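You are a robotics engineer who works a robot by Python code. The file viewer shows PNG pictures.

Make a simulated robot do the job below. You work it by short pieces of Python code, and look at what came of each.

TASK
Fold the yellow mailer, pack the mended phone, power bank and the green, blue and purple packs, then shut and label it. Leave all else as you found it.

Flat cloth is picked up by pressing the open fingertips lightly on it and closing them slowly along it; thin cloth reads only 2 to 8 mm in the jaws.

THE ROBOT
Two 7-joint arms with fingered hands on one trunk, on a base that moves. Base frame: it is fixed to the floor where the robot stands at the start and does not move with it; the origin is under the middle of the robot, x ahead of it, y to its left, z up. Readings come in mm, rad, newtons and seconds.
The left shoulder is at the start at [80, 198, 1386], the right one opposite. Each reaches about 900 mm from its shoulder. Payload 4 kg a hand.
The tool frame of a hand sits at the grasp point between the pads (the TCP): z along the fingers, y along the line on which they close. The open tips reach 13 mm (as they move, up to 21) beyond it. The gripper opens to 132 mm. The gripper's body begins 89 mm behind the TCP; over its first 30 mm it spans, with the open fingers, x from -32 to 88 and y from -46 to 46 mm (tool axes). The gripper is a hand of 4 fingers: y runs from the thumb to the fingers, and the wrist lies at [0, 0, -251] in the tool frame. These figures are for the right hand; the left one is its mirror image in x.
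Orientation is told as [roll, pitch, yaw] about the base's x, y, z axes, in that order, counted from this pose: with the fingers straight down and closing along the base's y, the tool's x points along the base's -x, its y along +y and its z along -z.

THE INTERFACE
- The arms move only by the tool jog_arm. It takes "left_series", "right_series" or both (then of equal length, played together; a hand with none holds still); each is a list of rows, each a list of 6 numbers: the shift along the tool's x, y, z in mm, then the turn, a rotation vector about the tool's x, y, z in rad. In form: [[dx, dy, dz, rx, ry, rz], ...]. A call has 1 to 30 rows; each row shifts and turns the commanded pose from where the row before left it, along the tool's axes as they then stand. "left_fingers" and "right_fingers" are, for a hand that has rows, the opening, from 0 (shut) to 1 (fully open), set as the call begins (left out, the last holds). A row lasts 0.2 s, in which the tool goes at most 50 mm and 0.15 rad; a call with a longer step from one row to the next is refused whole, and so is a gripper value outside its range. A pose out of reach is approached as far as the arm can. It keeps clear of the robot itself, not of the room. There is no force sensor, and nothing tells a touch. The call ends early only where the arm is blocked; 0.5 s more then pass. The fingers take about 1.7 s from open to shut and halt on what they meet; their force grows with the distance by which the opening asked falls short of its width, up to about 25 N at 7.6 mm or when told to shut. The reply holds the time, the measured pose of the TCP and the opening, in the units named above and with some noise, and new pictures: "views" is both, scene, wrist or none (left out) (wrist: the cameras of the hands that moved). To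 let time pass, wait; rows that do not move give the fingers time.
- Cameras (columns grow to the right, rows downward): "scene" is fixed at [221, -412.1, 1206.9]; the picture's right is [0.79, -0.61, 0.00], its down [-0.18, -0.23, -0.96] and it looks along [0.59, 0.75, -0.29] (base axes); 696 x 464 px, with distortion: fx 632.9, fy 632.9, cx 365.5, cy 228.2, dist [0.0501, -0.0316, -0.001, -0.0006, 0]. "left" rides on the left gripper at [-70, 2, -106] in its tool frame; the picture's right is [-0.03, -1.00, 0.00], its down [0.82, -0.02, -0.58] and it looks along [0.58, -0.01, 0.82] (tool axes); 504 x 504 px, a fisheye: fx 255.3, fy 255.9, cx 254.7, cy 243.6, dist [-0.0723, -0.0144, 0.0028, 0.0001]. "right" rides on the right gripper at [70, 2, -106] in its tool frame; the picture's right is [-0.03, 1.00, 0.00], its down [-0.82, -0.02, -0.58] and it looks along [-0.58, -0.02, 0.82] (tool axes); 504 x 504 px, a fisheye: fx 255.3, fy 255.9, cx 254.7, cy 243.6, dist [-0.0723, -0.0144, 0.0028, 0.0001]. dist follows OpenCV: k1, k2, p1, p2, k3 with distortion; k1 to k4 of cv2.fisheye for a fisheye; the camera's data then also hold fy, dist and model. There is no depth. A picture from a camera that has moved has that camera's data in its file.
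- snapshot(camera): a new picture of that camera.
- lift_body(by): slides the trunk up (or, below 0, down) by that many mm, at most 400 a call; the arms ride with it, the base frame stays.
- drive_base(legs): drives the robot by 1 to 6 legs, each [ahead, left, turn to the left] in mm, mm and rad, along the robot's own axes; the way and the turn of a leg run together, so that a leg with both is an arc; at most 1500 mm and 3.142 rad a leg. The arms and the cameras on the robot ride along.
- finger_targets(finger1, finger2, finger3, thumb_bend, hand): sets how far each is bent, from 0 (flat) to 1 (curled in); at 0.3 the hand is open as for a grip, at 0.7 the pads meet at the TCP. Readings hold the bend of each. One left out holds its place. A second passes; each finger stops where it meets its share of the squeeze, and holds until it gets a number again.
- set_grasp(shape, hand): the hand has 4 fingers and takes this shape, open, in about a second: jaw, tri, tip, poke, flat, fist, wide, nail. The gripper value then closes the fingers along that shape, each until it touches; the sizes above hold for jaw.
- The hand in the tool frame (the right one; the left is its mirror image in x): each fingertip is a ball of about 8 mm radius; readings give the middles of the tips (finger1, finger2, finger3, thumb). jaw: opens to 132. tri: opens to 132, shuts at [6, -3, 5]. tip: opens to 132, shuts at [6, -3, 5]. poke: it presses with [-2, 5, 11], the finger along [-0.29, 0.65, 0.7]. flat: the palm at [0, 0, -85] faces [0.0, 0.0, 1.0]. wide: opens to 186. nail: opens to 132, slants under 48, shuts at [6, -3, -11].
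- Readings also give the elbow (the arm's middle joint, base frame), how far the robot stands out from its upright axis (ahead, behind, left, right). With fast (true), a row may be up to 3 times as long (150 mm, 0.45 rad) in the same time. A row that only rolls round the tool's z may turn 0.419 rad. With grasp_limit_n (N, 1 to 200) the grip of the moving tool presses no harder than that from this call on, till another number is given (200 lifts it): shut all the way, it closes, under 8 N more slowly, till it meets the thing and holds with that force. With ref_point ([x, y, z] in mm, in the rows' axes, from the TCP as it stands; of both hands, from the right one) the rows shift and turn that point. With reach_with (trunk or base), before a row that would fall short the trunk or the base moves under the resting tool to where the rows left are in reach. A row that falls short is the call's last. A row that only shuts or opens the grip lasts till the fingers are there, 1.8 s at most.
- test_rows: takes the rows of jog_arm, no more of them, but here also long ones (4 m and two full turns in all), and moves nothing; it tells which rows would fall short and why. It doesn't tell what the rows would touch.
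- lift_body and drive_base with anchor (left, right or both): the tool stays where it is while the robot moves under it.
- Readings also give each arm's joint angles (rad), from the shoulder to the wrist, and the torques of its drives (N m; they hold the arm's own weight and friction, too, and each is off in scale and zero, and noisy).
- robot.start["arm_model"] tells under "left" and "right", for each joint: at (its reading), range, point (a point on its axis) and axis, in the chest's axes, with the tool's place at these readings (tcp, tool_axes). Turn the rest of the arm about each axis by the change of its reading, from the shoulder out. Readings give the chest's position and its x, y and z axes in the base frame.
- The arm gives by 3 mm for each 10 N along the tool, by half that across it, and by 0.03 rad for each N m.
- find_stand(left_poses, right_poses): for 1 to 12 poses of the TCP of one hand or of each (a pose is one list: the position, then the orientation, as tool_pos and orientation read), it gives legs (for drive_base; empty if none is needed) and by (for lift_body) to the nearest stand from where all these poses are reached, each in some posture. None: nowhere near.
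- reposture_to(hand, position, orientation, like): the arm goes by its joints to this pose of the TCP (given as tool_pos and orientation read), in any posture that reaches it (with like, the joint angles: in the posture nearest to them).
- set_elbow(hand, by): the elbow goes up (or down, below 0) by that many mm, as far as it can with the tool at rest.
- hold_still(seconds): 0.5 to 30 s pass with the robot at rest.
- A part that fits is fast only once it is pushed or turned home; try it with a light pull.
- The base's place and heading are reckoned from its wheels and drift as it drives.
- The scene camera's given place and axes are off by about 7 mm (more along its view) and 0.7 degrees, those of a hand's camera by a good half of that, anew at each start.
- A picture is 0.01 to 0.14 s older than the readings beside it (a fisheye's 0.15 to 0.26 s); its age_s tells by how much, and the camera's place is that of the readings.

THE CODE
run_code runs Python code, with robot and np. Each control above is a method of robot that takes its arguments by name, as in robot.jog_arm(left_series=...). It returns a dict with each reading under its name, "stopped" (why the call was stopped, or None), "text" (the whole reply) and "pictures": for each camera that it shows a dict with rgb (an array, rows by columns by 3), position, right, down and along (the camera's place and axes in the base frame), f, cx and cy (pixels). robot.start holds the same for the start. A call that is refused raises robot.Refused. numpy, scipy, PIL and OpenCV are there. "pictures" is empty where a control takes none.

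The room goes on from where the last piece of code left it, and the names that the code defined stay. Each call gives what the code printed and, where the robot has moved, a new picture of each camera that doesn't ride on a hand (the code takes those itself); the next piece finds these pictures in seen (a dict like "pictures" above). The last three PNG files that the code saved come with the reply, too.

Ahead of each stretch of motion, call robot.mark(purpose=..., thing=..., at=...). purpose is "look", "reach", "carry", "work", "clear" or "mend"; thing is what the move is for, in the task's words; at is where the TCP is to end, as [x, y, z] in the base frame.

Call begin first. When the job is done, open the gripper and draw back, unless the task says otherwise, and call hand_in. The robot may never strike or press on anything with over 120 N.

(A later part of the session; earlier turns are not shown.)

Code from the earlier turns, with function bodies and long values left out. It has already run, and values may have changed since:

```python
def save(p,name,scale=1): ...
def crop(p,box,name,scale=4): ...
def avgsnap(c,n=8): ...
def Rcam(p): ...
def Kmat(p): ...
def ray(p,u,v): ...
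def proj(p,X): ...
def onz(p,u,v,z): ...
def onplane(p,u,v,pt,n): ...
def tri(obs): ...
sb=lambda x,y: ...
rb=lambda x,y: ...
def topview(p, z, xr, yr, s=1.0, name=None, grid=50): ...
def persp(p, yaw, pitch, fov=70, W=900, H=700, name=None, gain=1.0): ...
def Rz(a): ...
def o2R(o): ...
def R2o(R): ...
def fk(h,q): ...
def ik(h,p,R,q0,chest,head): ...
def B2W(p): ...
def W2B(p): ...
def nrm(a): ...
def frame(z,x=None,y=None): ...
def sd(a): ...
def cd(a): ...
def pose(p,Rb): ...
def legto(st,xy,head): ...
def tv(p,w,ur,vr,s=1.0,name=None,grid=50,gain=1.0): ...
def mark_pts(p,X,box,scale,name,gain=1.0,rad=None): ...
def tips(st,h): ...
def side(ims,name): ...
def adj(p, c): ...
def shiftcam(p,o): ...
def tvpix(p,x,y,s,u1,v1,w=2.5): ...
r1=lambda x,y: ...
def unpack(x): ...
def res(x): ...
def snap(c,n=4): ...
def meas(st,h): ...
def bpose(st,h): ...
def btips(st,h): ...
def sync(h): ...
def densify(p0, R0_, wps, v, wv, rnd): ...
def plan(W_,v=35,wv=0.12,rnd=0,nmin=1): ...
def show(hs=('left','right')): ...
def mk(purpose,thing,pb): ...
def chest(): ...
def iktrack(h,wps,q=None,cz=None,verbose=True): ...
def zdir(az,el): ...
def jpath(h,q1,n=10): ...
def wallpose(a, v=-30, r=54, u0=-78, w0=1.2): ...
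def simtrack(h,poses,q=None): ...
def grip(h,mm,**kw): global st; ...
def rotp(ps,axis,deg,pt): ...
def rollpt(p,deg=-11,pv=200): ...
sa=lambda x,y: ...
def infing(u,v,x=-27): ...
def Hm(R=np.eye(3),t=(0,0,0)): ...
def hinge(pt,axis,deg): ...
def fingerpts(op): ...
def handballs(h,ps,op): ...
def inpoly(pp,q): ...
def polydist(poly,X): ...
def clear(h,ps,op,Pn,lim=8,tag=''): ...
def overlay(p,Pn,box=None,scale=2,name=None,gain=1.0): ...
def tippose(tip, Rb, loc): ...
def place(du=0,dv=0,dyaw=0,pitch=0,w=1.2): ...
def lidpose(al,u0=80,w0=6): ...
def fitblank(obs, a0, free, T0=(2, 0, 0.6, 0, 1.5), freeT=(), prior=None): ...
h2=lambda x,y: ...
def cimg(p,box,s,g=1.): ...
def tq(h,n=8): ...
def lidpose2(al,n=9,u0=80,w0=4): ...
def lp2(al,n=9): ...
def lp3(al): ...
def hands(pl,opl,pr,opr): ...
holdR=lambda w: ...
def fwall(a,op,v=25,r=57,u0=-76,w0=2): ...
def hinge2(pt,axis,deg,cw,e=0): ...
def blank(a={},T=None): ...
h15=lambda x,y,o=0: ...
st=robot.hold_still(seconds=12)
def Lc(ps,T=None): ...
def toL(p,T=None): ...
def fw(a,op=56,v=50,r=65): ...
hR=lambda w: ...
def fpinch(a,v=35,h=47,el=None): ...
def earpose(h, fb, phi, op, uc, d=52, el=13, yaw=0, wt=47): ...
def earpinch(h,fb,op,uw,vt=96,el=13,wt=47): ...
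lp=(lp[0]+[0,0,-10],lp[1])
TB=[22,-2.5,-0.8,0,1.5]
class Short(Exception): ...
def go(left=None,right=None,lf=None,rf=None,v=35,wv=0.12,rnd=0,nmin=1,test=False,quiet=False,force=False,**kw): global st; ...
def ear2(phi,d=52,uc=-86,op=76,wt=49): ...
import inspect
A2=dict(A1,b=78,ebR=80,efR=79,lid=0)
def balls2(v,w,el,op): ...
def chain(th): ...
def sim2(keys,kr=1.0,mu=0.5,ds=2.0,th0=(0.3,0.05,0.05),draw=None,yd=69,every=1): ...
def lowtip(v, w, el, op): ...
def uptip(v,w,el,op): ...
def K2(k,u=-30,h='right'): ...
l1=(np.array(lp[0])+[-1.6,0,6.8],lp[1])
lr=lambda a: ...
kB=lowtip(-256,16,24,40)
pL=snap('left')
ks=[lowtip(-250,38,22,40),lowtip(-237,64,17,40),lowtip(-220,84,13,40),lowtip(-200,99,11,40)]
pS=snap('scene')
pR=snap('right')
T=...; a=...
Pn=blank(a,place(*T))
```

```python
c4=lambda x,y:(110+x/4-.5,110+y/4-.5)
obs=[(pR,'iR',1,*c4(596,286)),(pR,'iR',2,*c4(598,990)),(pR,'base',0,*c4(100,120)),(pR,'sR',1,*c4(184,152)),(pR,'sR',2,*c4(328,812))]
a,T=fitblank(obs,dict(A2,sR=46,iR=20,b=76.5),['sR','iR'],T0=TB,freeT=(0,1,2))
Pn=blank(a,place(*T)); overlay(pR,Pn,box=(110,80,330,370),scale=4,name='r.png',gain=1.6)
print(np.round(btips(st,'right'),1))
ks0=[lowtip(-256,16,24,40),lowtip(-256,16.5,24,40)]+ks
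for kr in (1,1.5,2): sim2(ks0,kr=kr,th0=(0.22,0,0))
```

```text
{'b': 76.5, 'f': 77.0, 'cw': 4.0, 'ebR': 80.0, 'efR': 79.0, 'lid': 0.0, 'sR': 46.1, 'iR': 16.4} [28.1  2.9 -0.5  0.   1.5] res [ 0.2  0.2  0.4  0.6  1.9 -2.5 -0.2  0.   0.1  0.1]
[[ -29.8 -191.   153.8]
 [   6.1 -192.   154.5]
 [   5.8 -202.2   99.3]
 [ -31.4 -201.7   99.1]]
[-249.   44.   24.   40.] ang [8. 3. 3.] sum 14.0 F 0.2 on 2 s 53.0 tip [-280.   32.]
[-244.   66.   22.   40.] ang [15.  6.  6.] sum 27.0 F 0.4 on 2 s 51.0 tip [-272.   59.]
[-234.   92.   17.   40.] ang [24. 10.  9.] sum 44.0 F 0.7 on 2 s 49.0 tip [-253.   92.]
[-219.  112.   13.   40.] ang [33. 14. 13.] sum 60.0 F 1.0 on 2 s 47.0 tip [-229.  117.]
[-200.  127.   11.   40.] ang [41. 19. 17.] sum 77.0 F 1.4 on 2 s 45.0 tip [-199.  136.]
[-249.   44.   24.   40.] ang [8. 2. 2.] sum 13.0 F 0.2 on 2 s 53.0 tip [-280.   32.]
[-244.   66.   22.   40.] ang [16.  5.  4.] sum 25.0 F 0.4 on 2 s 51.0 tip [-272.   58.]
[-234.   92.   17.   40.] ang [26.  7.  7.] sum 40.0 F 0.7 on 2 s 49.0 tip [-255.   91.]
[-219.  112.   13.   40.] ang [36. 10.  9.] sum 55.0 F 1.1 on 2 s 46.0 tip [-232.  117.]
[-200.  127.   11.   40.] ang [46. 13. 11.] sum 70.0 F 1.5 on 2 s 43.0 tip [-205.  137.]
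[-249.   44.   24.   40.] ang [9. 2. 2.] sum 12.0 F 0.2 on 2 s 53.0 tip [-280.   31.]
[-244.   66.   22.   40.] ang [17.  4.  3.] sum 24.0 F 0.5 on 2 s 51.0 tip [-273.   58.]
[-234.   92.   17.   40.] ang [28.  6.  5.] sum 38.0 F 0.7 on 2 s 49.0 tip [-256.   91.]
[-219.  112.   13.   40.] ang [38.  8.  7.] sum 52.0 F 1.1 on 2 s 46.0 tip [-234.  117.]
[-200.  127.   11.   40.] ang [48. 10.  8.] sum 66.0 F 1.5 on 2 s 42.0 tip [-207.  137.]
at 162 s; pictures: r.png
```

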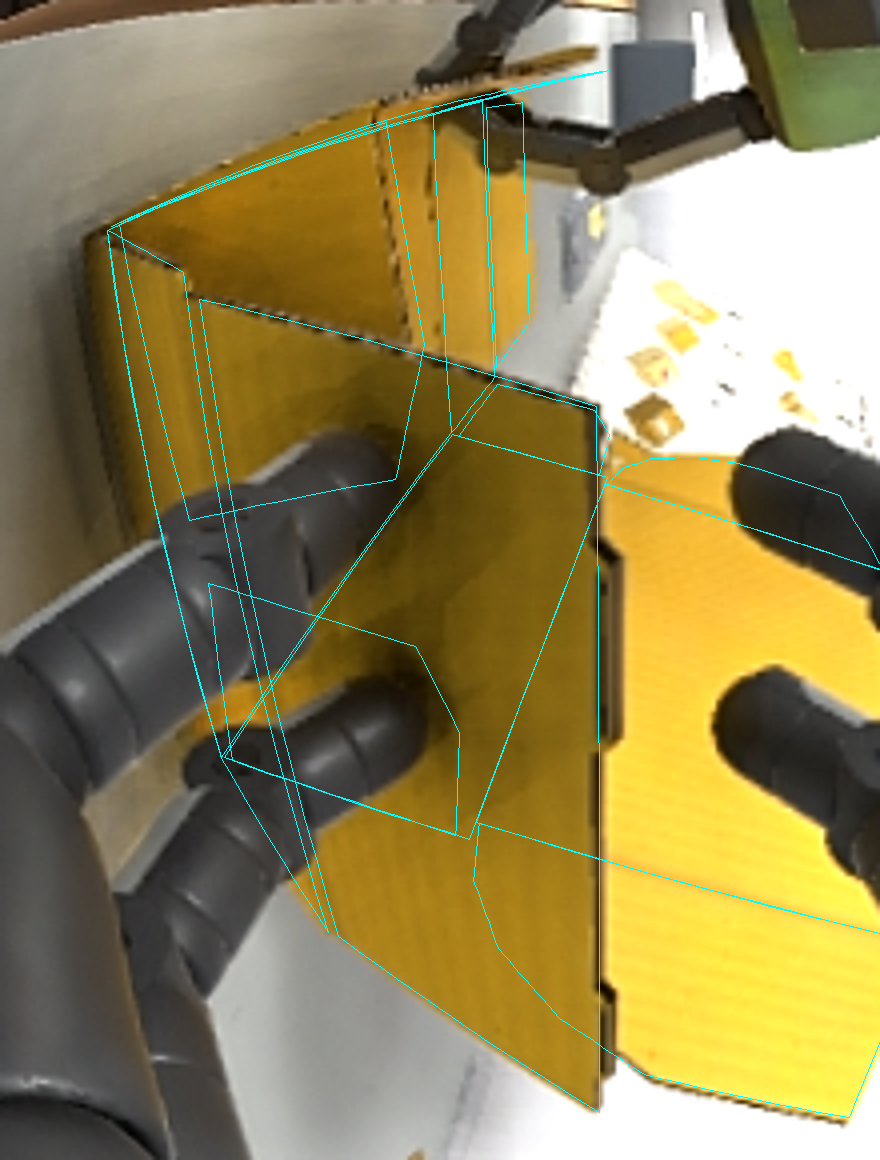

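```python
src=inspect.getsource(sim2).replace("yd=69,every=1","yd=69,yr=69,ke=180,quiet=False").replace("Y=np.radians(yd)","Y=np.radians([yd,yr,yr])").replace("0.5*180*","0.5*ke*")
exec(src)
ks2=[lowtip(-160,119,8,40),lowtip(-128,124,10,30),uptip(-100,141,25,0),uptip(-74,128,55,0),uptip(-62,110,76,0),uptip(-62,104,80,62),uptip(-62,80,86,62),uptip(-64,52,90,56),uptip(-85,40,90,30),(-116,42,90,8)]
kk=[ks0[0],ks0[-2],ks0[-1]]+ks2
for i,(kr,yr) in enumerate(((2,35),(2,69),(1.4,50))):
    print(kr,yr); sim2(kk,kr=kr,yr=yr,th0=(0.22,0,0),draw=f'sim{i}.png',ke=400)
```

```text
2 35
[-219.  112.   13.   40.] ang [38.  8.  7.] sum 52.0 F 1.0 on 2 s 46.0 tip [-234.  117.]
[-200.  127.   11.   40.] ang [48. 10.  8.] sum 66.0 F 1.5 on 2 s 42.0 tip [-207.  137.]
[-161.  147.    8.   40.] ang [67. 12. 11.] sum 90.0 F 1.8 on 2 s 40.0 tip [-151.  159.]
[-129.  148.   10.   30.] ang [81. 13. 11.] sum 106.0 F 2.0 on 2 s 39.0 tip [-108.  161.]
[-108.  136.   25.    0.] ang [88. 16. 14.] sum 119.0 F 2.2 on 2 s 42.0 tip [-81. 155.]
[-83. 128.  55.   0.] ang [92. 25. 23.] sum 141.0 F 2.9 on 2 s 58.0 tip [-51. 135.]
[-71. 113.  76.   0.] ang [91. 38. 32.] sum 162.0 F 4.2 on 2 s 57.0 tip [-37. 109.]
[-101.  102.   80.   62.] ang [90. 46. 32.] sum 168.0 F 4.2 on 2 s 56.0 tip [-37. 101.]
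[-101.   82.   86.   62.] ang [86. 73. 32.] sum 190.0 F 3.9 on 2 s 57.0 tip [-41.  68.]
[-100.   57.   90.   56.] ang [81. 98. 32.] sum 211.0 F 4.1 on 2 s 66.0 tip [-56.  37.]
[-108.   45.   90.   30.] ang [ 84. 118.  33.] sum 234.0 F 16.3 on 0 s 40.0 tip [-75.  12.]
[-116.   42.   90.    8.] ang [ 84. 134.  34.] sum 253.0 F 47.9 on 0 s 36.0 tip [-99.  -1.]
2 69
[-219.  112.   13.   40.] ang [38.  8.  7.] sum 52.0 F 1.0 on 2 s 46.0 tip [-234.  117.]
[-200.  127.   11.   40.] ang [48. 10.  8.] sum 66.0 F 1.5 on 2 s 42.0 tip [-207.  137.]
[-161.  147.    8.   40.] ang [67. 12. 11.] sum 90.0 F 1.8 on 2 s 40.0 tip [-151.  159.]
[-129.  148.   10.   30.] ang [81. 13. 11.] sum 106.0 F 2.0 on 2 s 39.0 tip [-108.  161.]
[-108.  136.   25.    0.] ang [88. 16. 14.] sum 119.0 F 2.2 on 2 s 42.0 tip [-81. 155.]
[-83. 128.  55.   0.] ang [92. 25. 23.] sum 141.0 F 2.9 on 2 s 58.0 tip [-51. 135.]
[-71. 113.  76.   0.] ang [91. 36. 34.] sum 162.0 F 4.4 on 2 s 57.0 tip [-37. 109.]
[-101.  102.   80.   62.] ang [90. 40. 37.] sum 168.0 F 5.0 on 2 s 56.0 tip [-36. 101.]
[-101.   82.   86.   62.] ang [87. 54. 50.] sum 191.0 F 6.5 on 2 s 55.0 tip [-39.  67.]
[-100.   57.   90.   56.] ang [90. 67. 62.] sum 219.0 F 7.4 on 2 s 57.0 tip [-51.  31.]
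[-108.   45.   90.   30.] ang [83. 75. 77.] sum 235.0 F 25.1 on 0 s 40.0 tip [-77.  16.]
[-116.   42.   90.    8.] ang [ 86.  70. 104.] sum 259.0 F 33.5 on 0 s 36.0 tip [-105.    3.]
1.4 50
[-219.  112.   13.   40.] ang [36. 10.  9.] sum 55.0 F 0.9 on 2 s 46.0 tip [-232.  117.]
[-200.  127.   11.   40.] ang [45. 14. 12.] sum 71.0 F 1.5 on 2 s 43.0 tip [-204.  137.]
[-161.  147.    8.   40.] ang [63. 17. 15.] sum 96.0 F 1.7 on 2 s 41.0 tip [-147.  157.]
[-129.  148.   10.   30.] ang [76. 21. 19.] sum 116.0 F 2.3 on 2 s 41.0 tip [-103.  155.]
[-108.  136.   25.    0.] ang [84. 22. 19.] sum 125.0 F 2.0 on 2 s 45.0 tip [-79. 150.]
[-83. 128.  55.   0.] ang [88. 30. 27.] sum 145.0 F 2.3 on 2 s 62.0 tip [-54. 131.]
[-71. 113.  76.   0.] ang [87. 40. 37.] sum 164.0 F 2.9 on 2 s 63.0 tip [-43. 106.]
[-101.  102.   80.   62.] ang [84. 44. 41.] sum 169.0 F 3.2 on 2 s 64.0 tip [-44.  98.]
[-101.   82.   86.   62.] ang [81. 62. 47.] sum 190.0 F 4.1 on 2 s 64.0 tip [-47.  69.]
[-100.   57.   90.   56.] ang [81. 85. 46.] sum 212.0 F 4.5 on 2 s 67.0 tip [-57.  37.]
[-108.   45.   90.   30.] ang [ 83. 103.  48.] sum 235.0 F 16.9 on 0 s 40.0 tip [-76.  13.]
[-116.   42.   90.    8.] ang [ 85. 111.  61.] sum 258.0 F 37.8 on 0 s 36.0 tip [-103.   -1.]
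at 162 s; pictures: sim0.png, sim1.png, sim2.png
```

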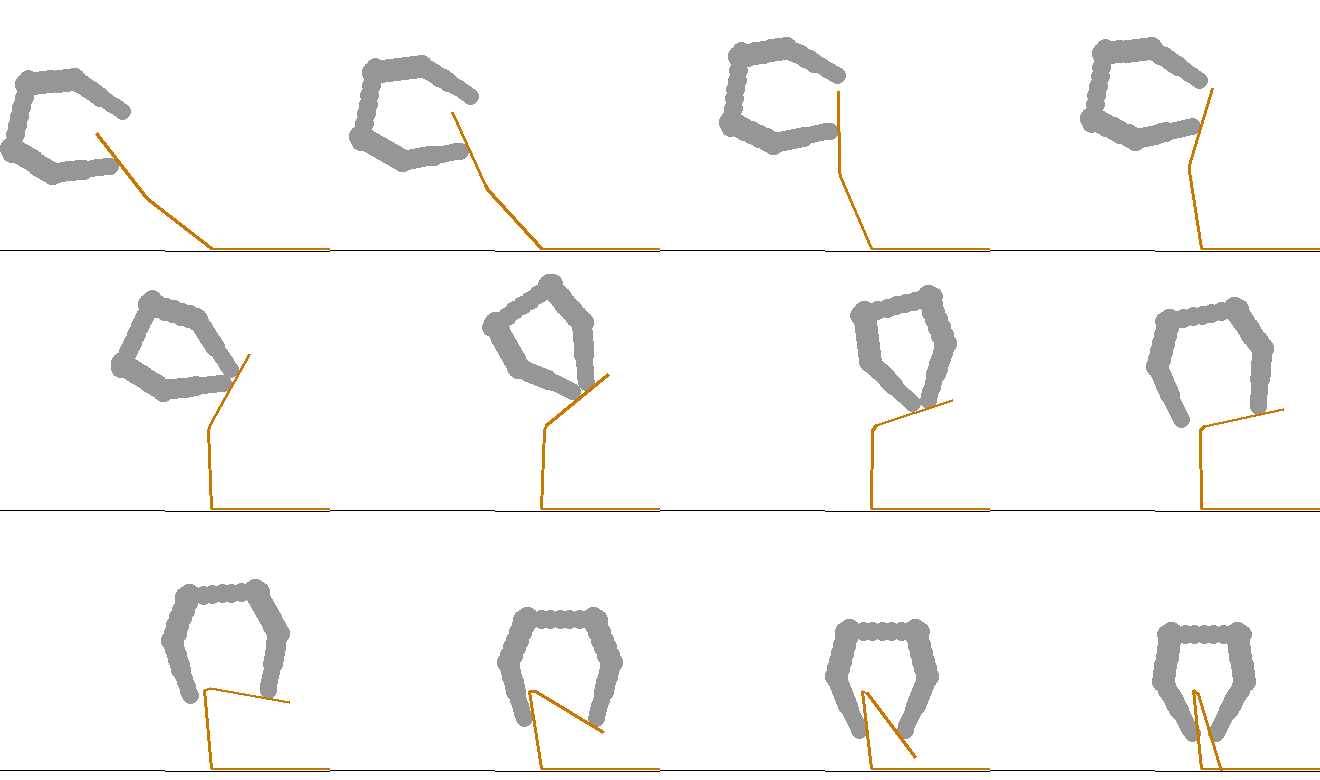

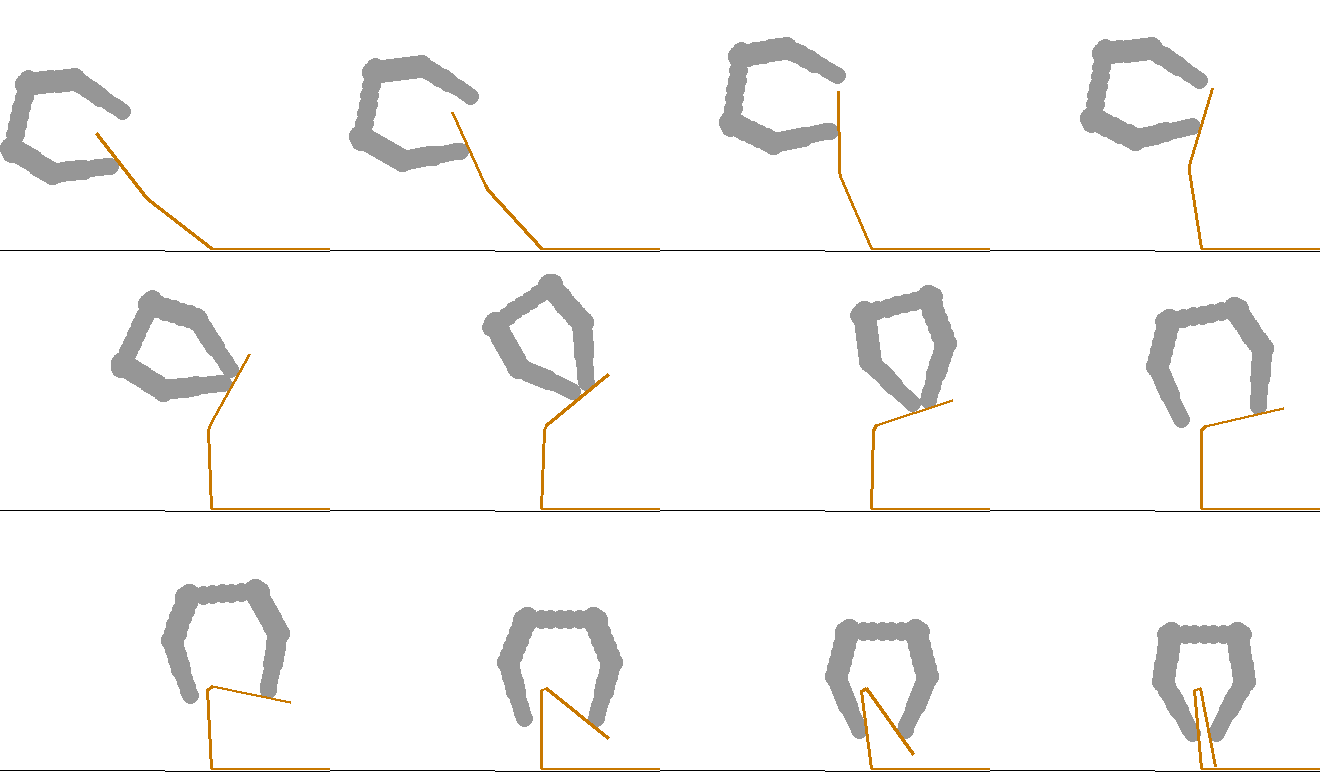

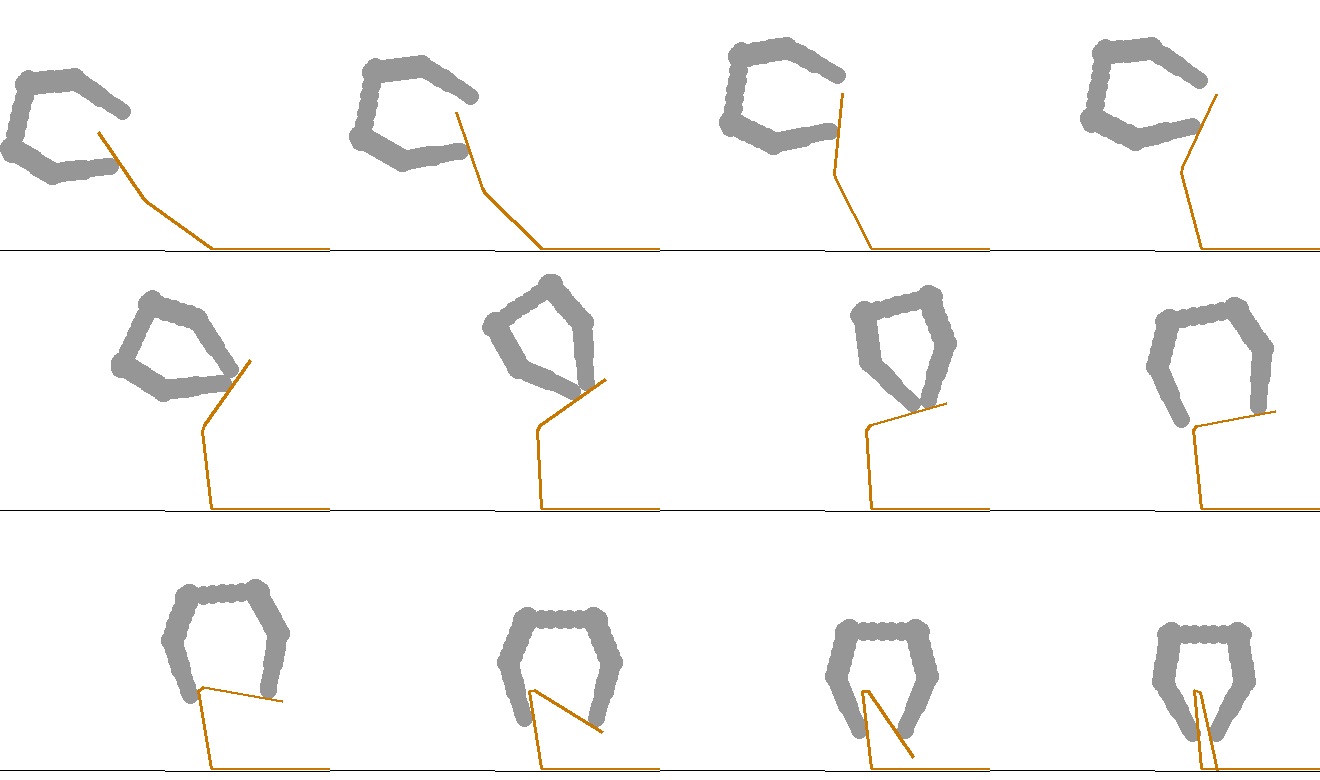

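```python
TB=[24.5,-1.0,-0.6,0,1.5]
mk('work','yellow mailer: raise the right side wall and turn its inner wall over',K2(uptip(-62,110,76,0),-2)[0])
go(right=[K2(lowtip(-160,119,8,40),-30),K2(lowtip(-136,124,8,40),-27)],v=18,wv=0.08,rnd=8,quiet=True)
go(right=[K2(uptip(-100,143,22,0),-20),K2(uptip(-74,128,55,0),-10),K2(uptip(-62,110,76,0),-2)],rf=0,v=14,wv=0.11,rnd=8)
pS=snap('scene'); pR=snap('right'); pL=snap('left')
Pn=blank(dict(A2,sR=90,iR=72,b=76.5,ebR=91,efR=91),place(*TB))
overlay(pS,Pn,name='s.png'); overlay(pR,Pn,name='r.png'); overlay(pL,Pn,name='l.png')
```

```text
NOTE ["right joints allow a turn about the tool's z of: [3.84, -2.618]"]
NOTE ["right joints allow a turn about the tool's z of: [3.316, -2.967]"]
right tcp [ 21.  -71.9 116. ] z [ 0.    0.25 -0.97] x [-1.    0.01  0.  ] err [-0.8  0.   3.1] 0.009 w 0.0 q [-0.21 -0.17  1.47  0.69  1.25 -2.5  -0.26]
t 165.9 chest [155.4, 338.6, 1292.3] stopped None
at 166 s; pictures: scene, s.png, r.png, l.png
```

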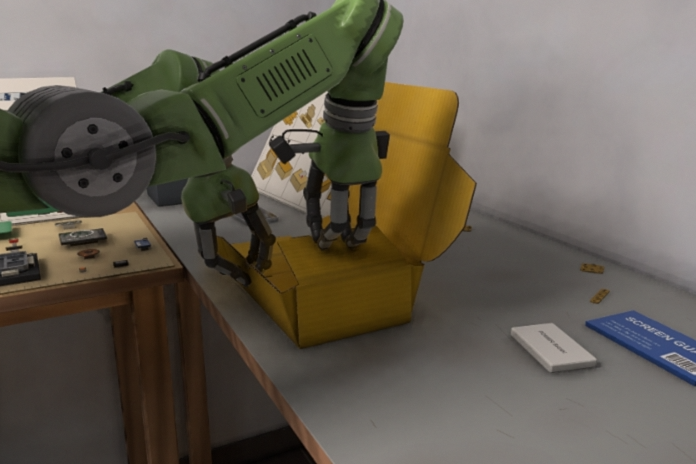

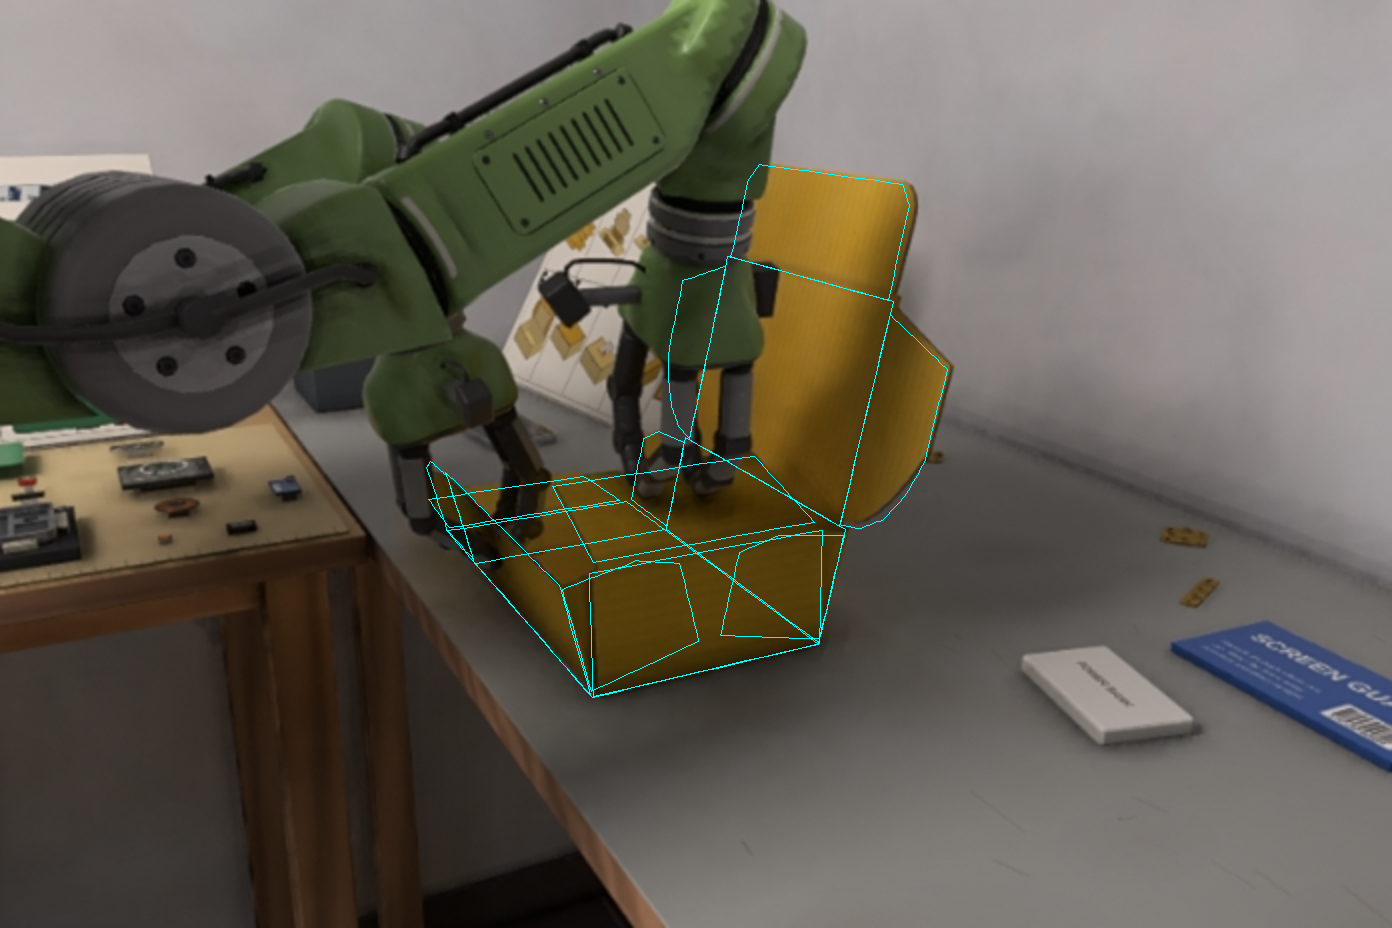

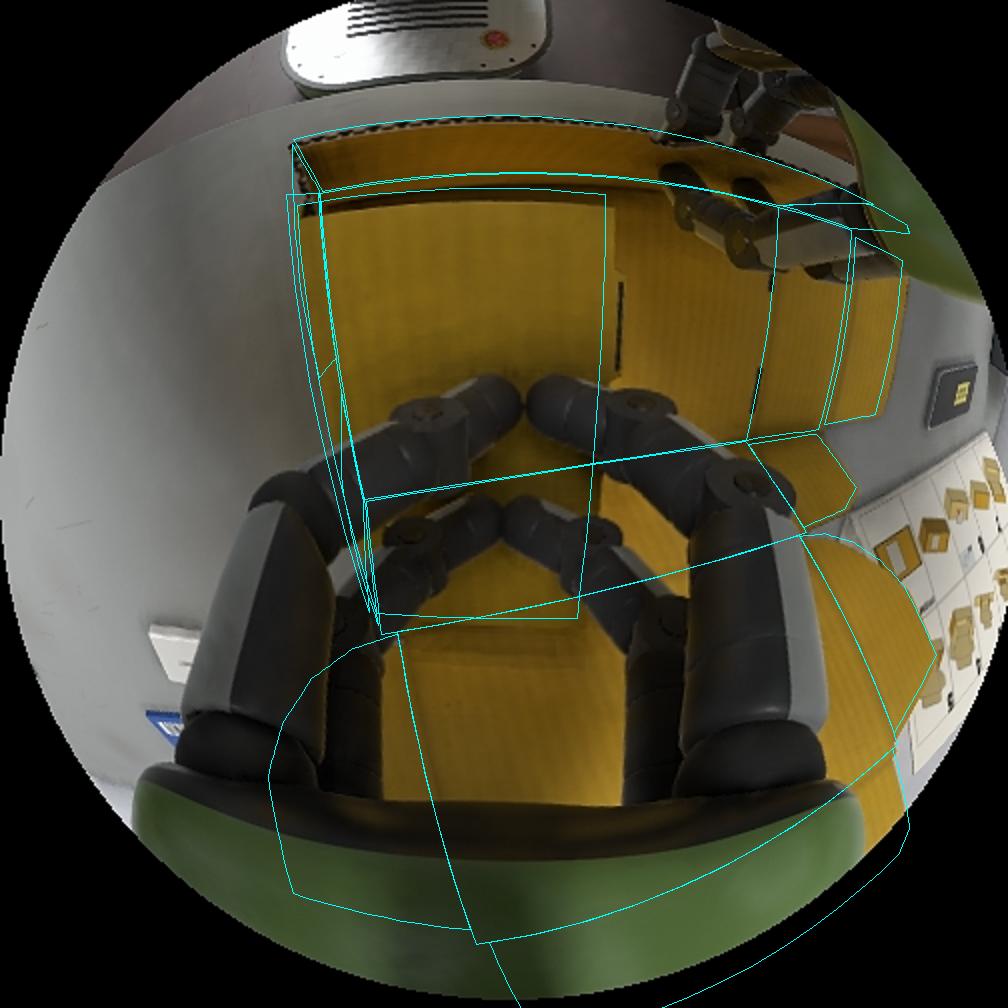

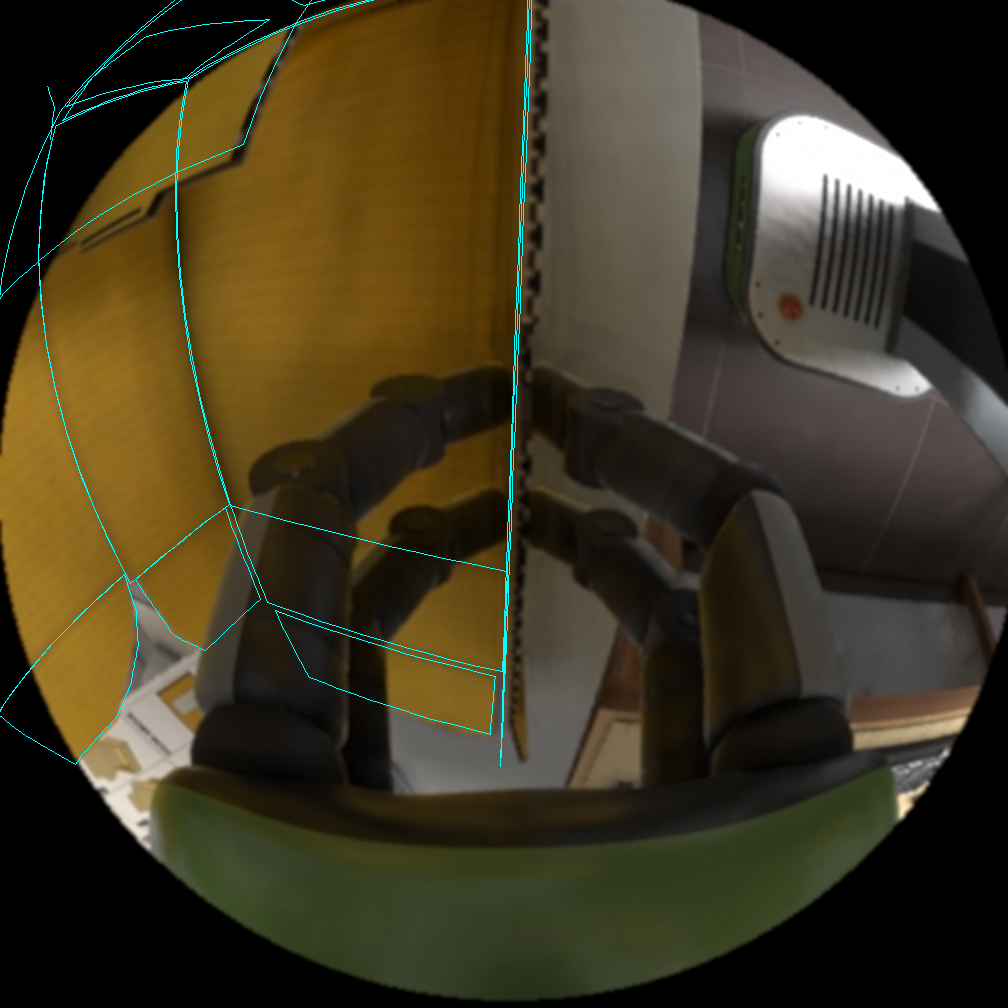

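```python
lp88=rotp(lp,(0,1,0),11,np.array([-53.5,35,-4.]))
print(np.round(lp88[0],1),hands(lp88,0,K2(uptip(-64,52,90,56),0),56))
mk('work','yellow mailer: roll the right inner wall over the ears',K2(uptip(-62,60,88,62),0)[0])
go(right=[K2(uptip(-61,106,80,62),0)],left=[lp88],rf=62,v=8,wv=0.06,nmin=5,quiet=True)
go(right=[K2(uptip(-60,82,86,62),2),K2(uptip(-61,60,89,62),2)],v=12,wv=0.06)
pS=snap('scene'); pR=snap('right'); pL=snap('left')
Pn=blank(dict(A2,sR=88,iR=122,b=76.5,f=88,ebR=91,efR=91),place(*TB))
overlay(pS,Pn,box=(180,130,500,380),scale=4,name='s.png',gain=1.4); overlay(pR,Pn,name='r.png'); crop(pS,(180,130,500,380),'c.png')
```

```text
[-55.3  35.   43.6] hands R:cam L:cam 27
NOTE ["left joints allow a turn about the tool's z of: [4.538, -1.745]", "right joints allow a turn about the tool's z of: [3.316, -2.967]"]
NOTE ["right joints allow a turn about the tool's z of: [3.491, -2.967]"]
right tcp [ 25.8 -98.9  67.5] z [ 0.    0.03 -1.  ] x [-1.    0.01 -0.  ] err [0.3 2.2 3.2] 0.014 w 61.6 q [-0.27 -0.13  1.32  0.74  0.99 -2.47 -0.32]
t 169.1 chest [156.2, 338.7, 1292.5] stopped None
at 169 s; pictures: scene, s.png, r.png, c.png
```

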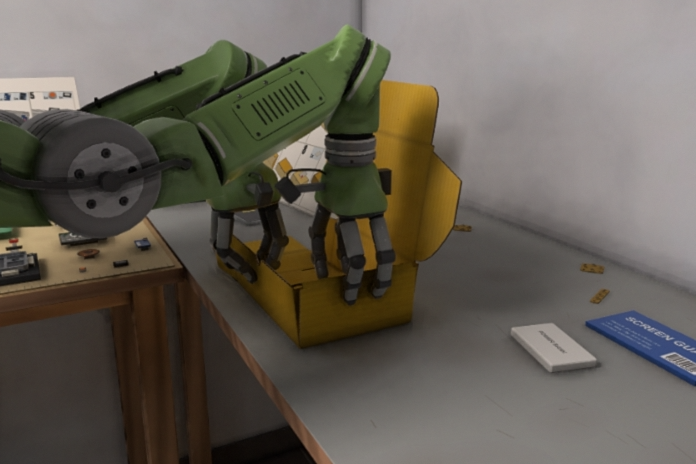

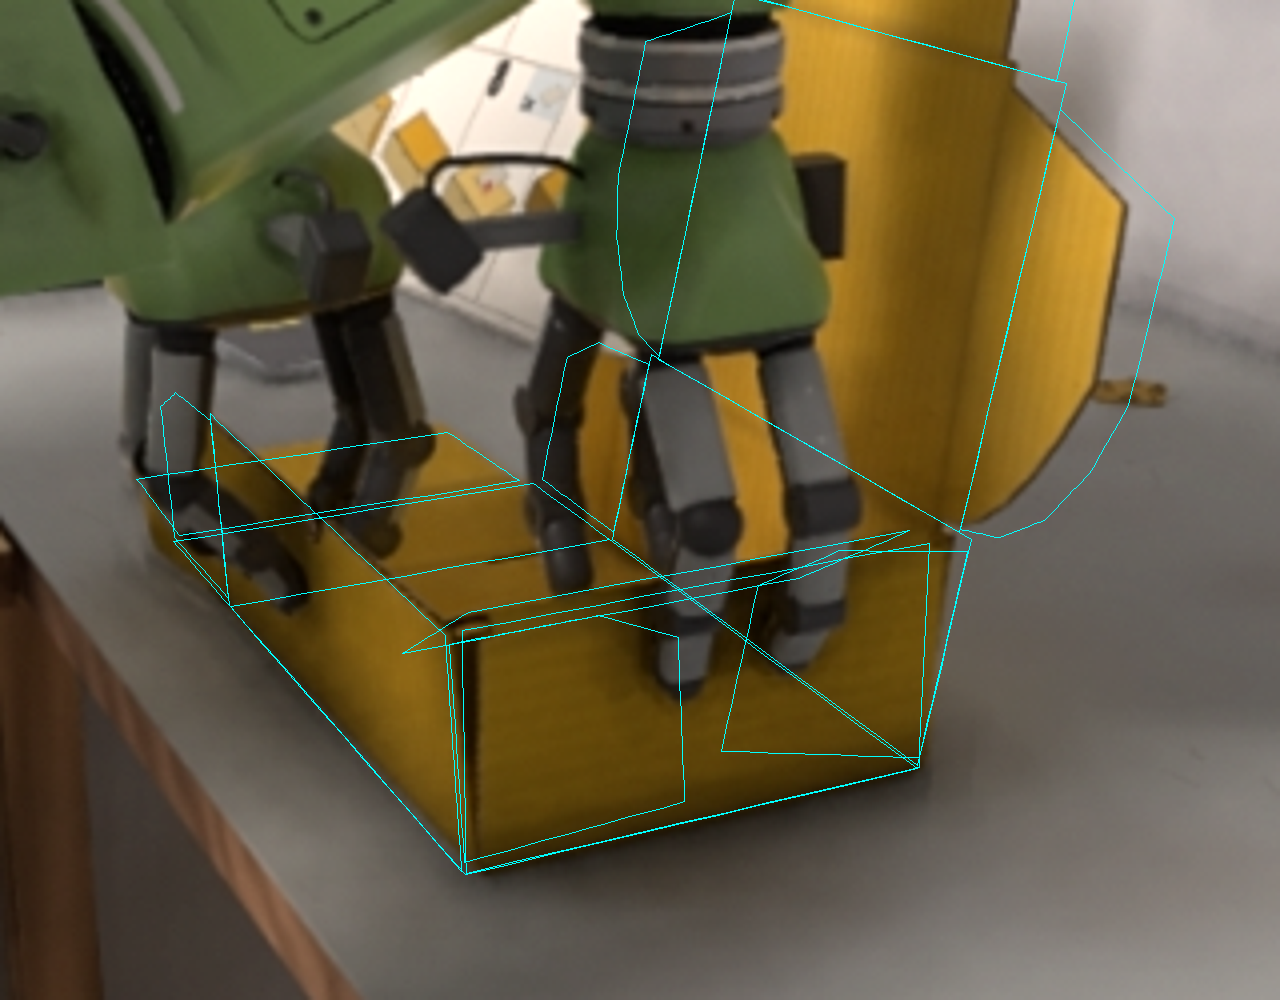

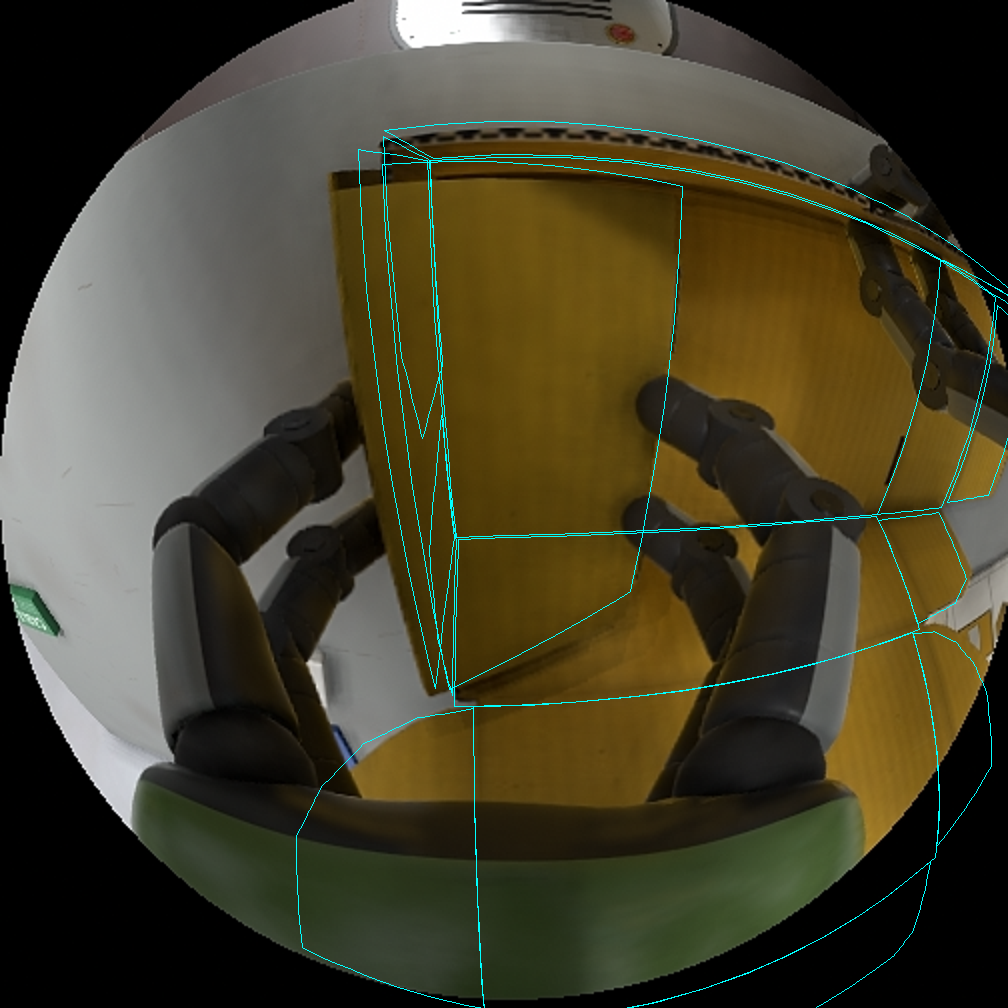

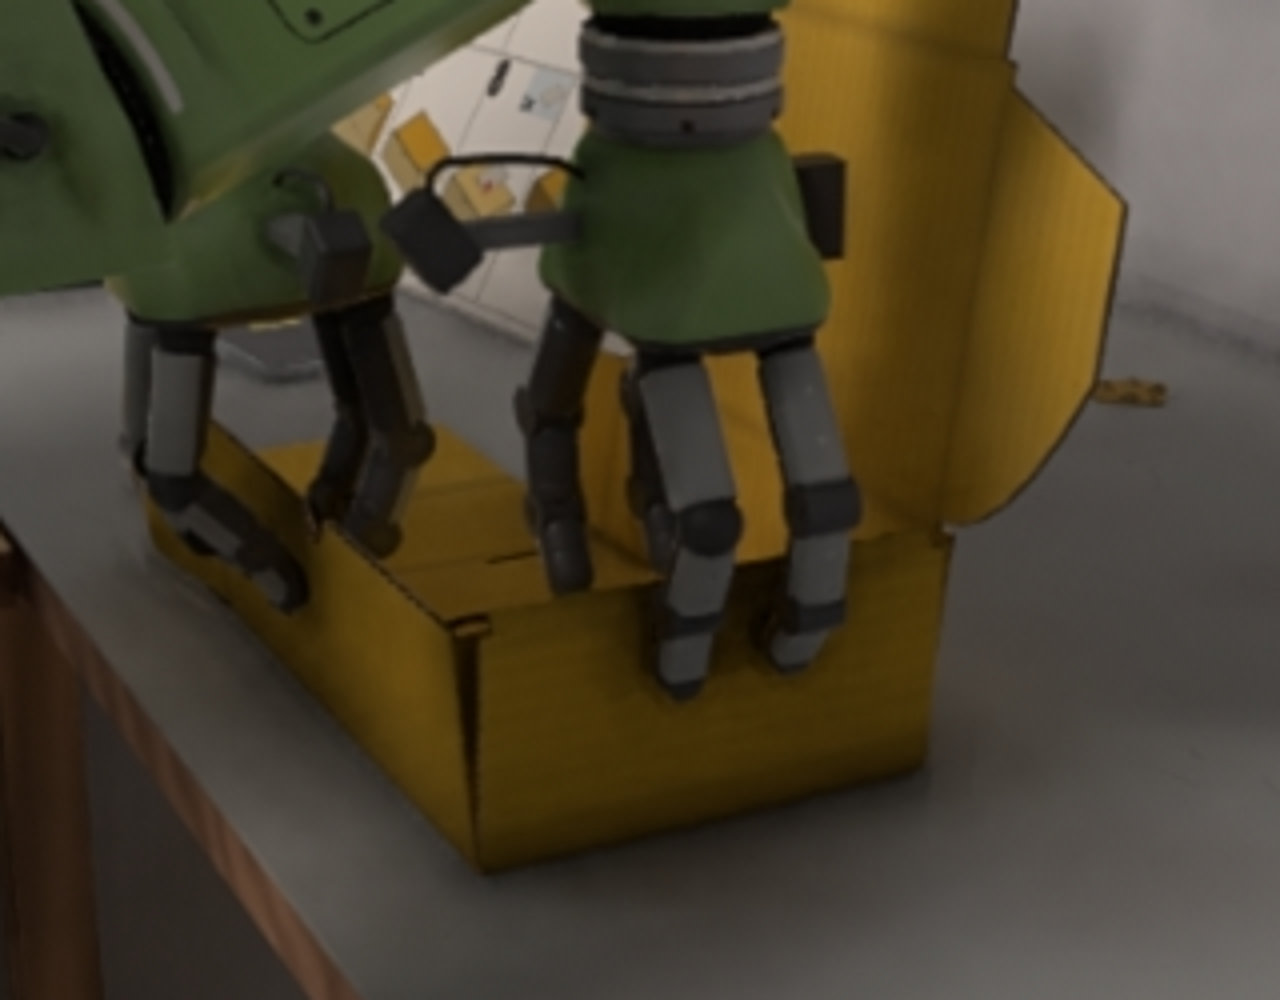

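```python
TB=[26.5,-1.0,-0.3,0,1.5]
mk('work','yellow mailer: press the right inner wall home',K2((-116.5,42,90,0),0)[0])
go(right=[K2((-108,50,90,0),0),K2((-116.5,42,90,0),0)],rf=0,v=7,wv=0.06,nmin=5,rnd=4)
print(st['text'])
pS=snap('scene'); pR=snap('right'); pL=snap('left')
Pn=blank(dict(A2,sR=90,iR=180,b=85,f=88,ebR=91,efR=91),place(*TB))
overlay(pR,Pn,name='r.png',gain=1.3); crop(pS,(180,130,500,380),'c.png'); overlay(pL,Pn,name='l.png')
```

```text
NOTE ["right joints allow a turn about the tool's z of: [3.491, -2.967]"]
right tcp [  26.4 -116.    43.5] z [-0.    0.01 -1.  ] x [-1.  0.  0.] err [0.5 1.5 1.5] 0.009 w 56.7 q [-0.25 -0.13  1.25  0.77  0.93 -2.42 -0.4 ]
t 170.6 chest [156.2, 338.6, 1292.6] stopped None
time: 170.6
left_tool_pos: [589.5, 327.2, 900.2]
left_orientation: [0.055, -0.001, -1.741]
left_gripper_width: 0.1
left_shape: jaw
left_bend: [0.71, 0.71, 0.71, 0.72]
left_fingertips: [[-17.9, 7.4, 3.8], [17.8, 6.1, 4.0], [18.6, -6.2, 4.4], [-17.7, -5.0, 4.5]]
left_joint angles: [-0.379, -0.531, 1.389, 1.115, 0.955, -2.489, 1.347]
left_joint torques: [1.46, 3.8, 6.56, 2.05, -0.36, -0.03, -0.02]
left_elbow: [321.8, 483.4, 1064.6]
right_tool_pos: [644.6, 164.9, 893.5]
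right_orientation: [0.008, 0.004, -0.17]
right_gripper_width: 56.7
right_shape: jaw
right_bend: [0.48, 0.47, 0.63, 0.53]
right_fingertips: [[18.3, 45.0, 4.7], [-17.9, 44.5, 5.4], [-18.4, -20.6, 5.0], [17.8, -36.1, 5.2]]
right_joint angles: [-0.246, -0.134, 1.248, 0.773, 0.934, -2.419, -0.401]
right_joint torques: [-0.41, 12.37, 11.42, 7.5, -0.65, -0.55, 0.09]
right_elbow: [345.5, 138.7, 1084.6]
right joints allow a turn about the tool's z of: [3.491, -2.967]
trunk travel left (down, up): [-703.0, 137.0]
robot x, y, heading: [154.5, 338.0, -0.17]
stands out: [570.0, 275.0, 302.0, 280.0]
chest position: [156.2, 338.6, 1292.6]
chest axes: [[0.9851, -0.1721, -0.0002], [0.1721, 0.9851, 0.0], [0.0002, 0.0, 1.0]]
at 172 s; pictures: scene, r.png, c.png, l.png
```

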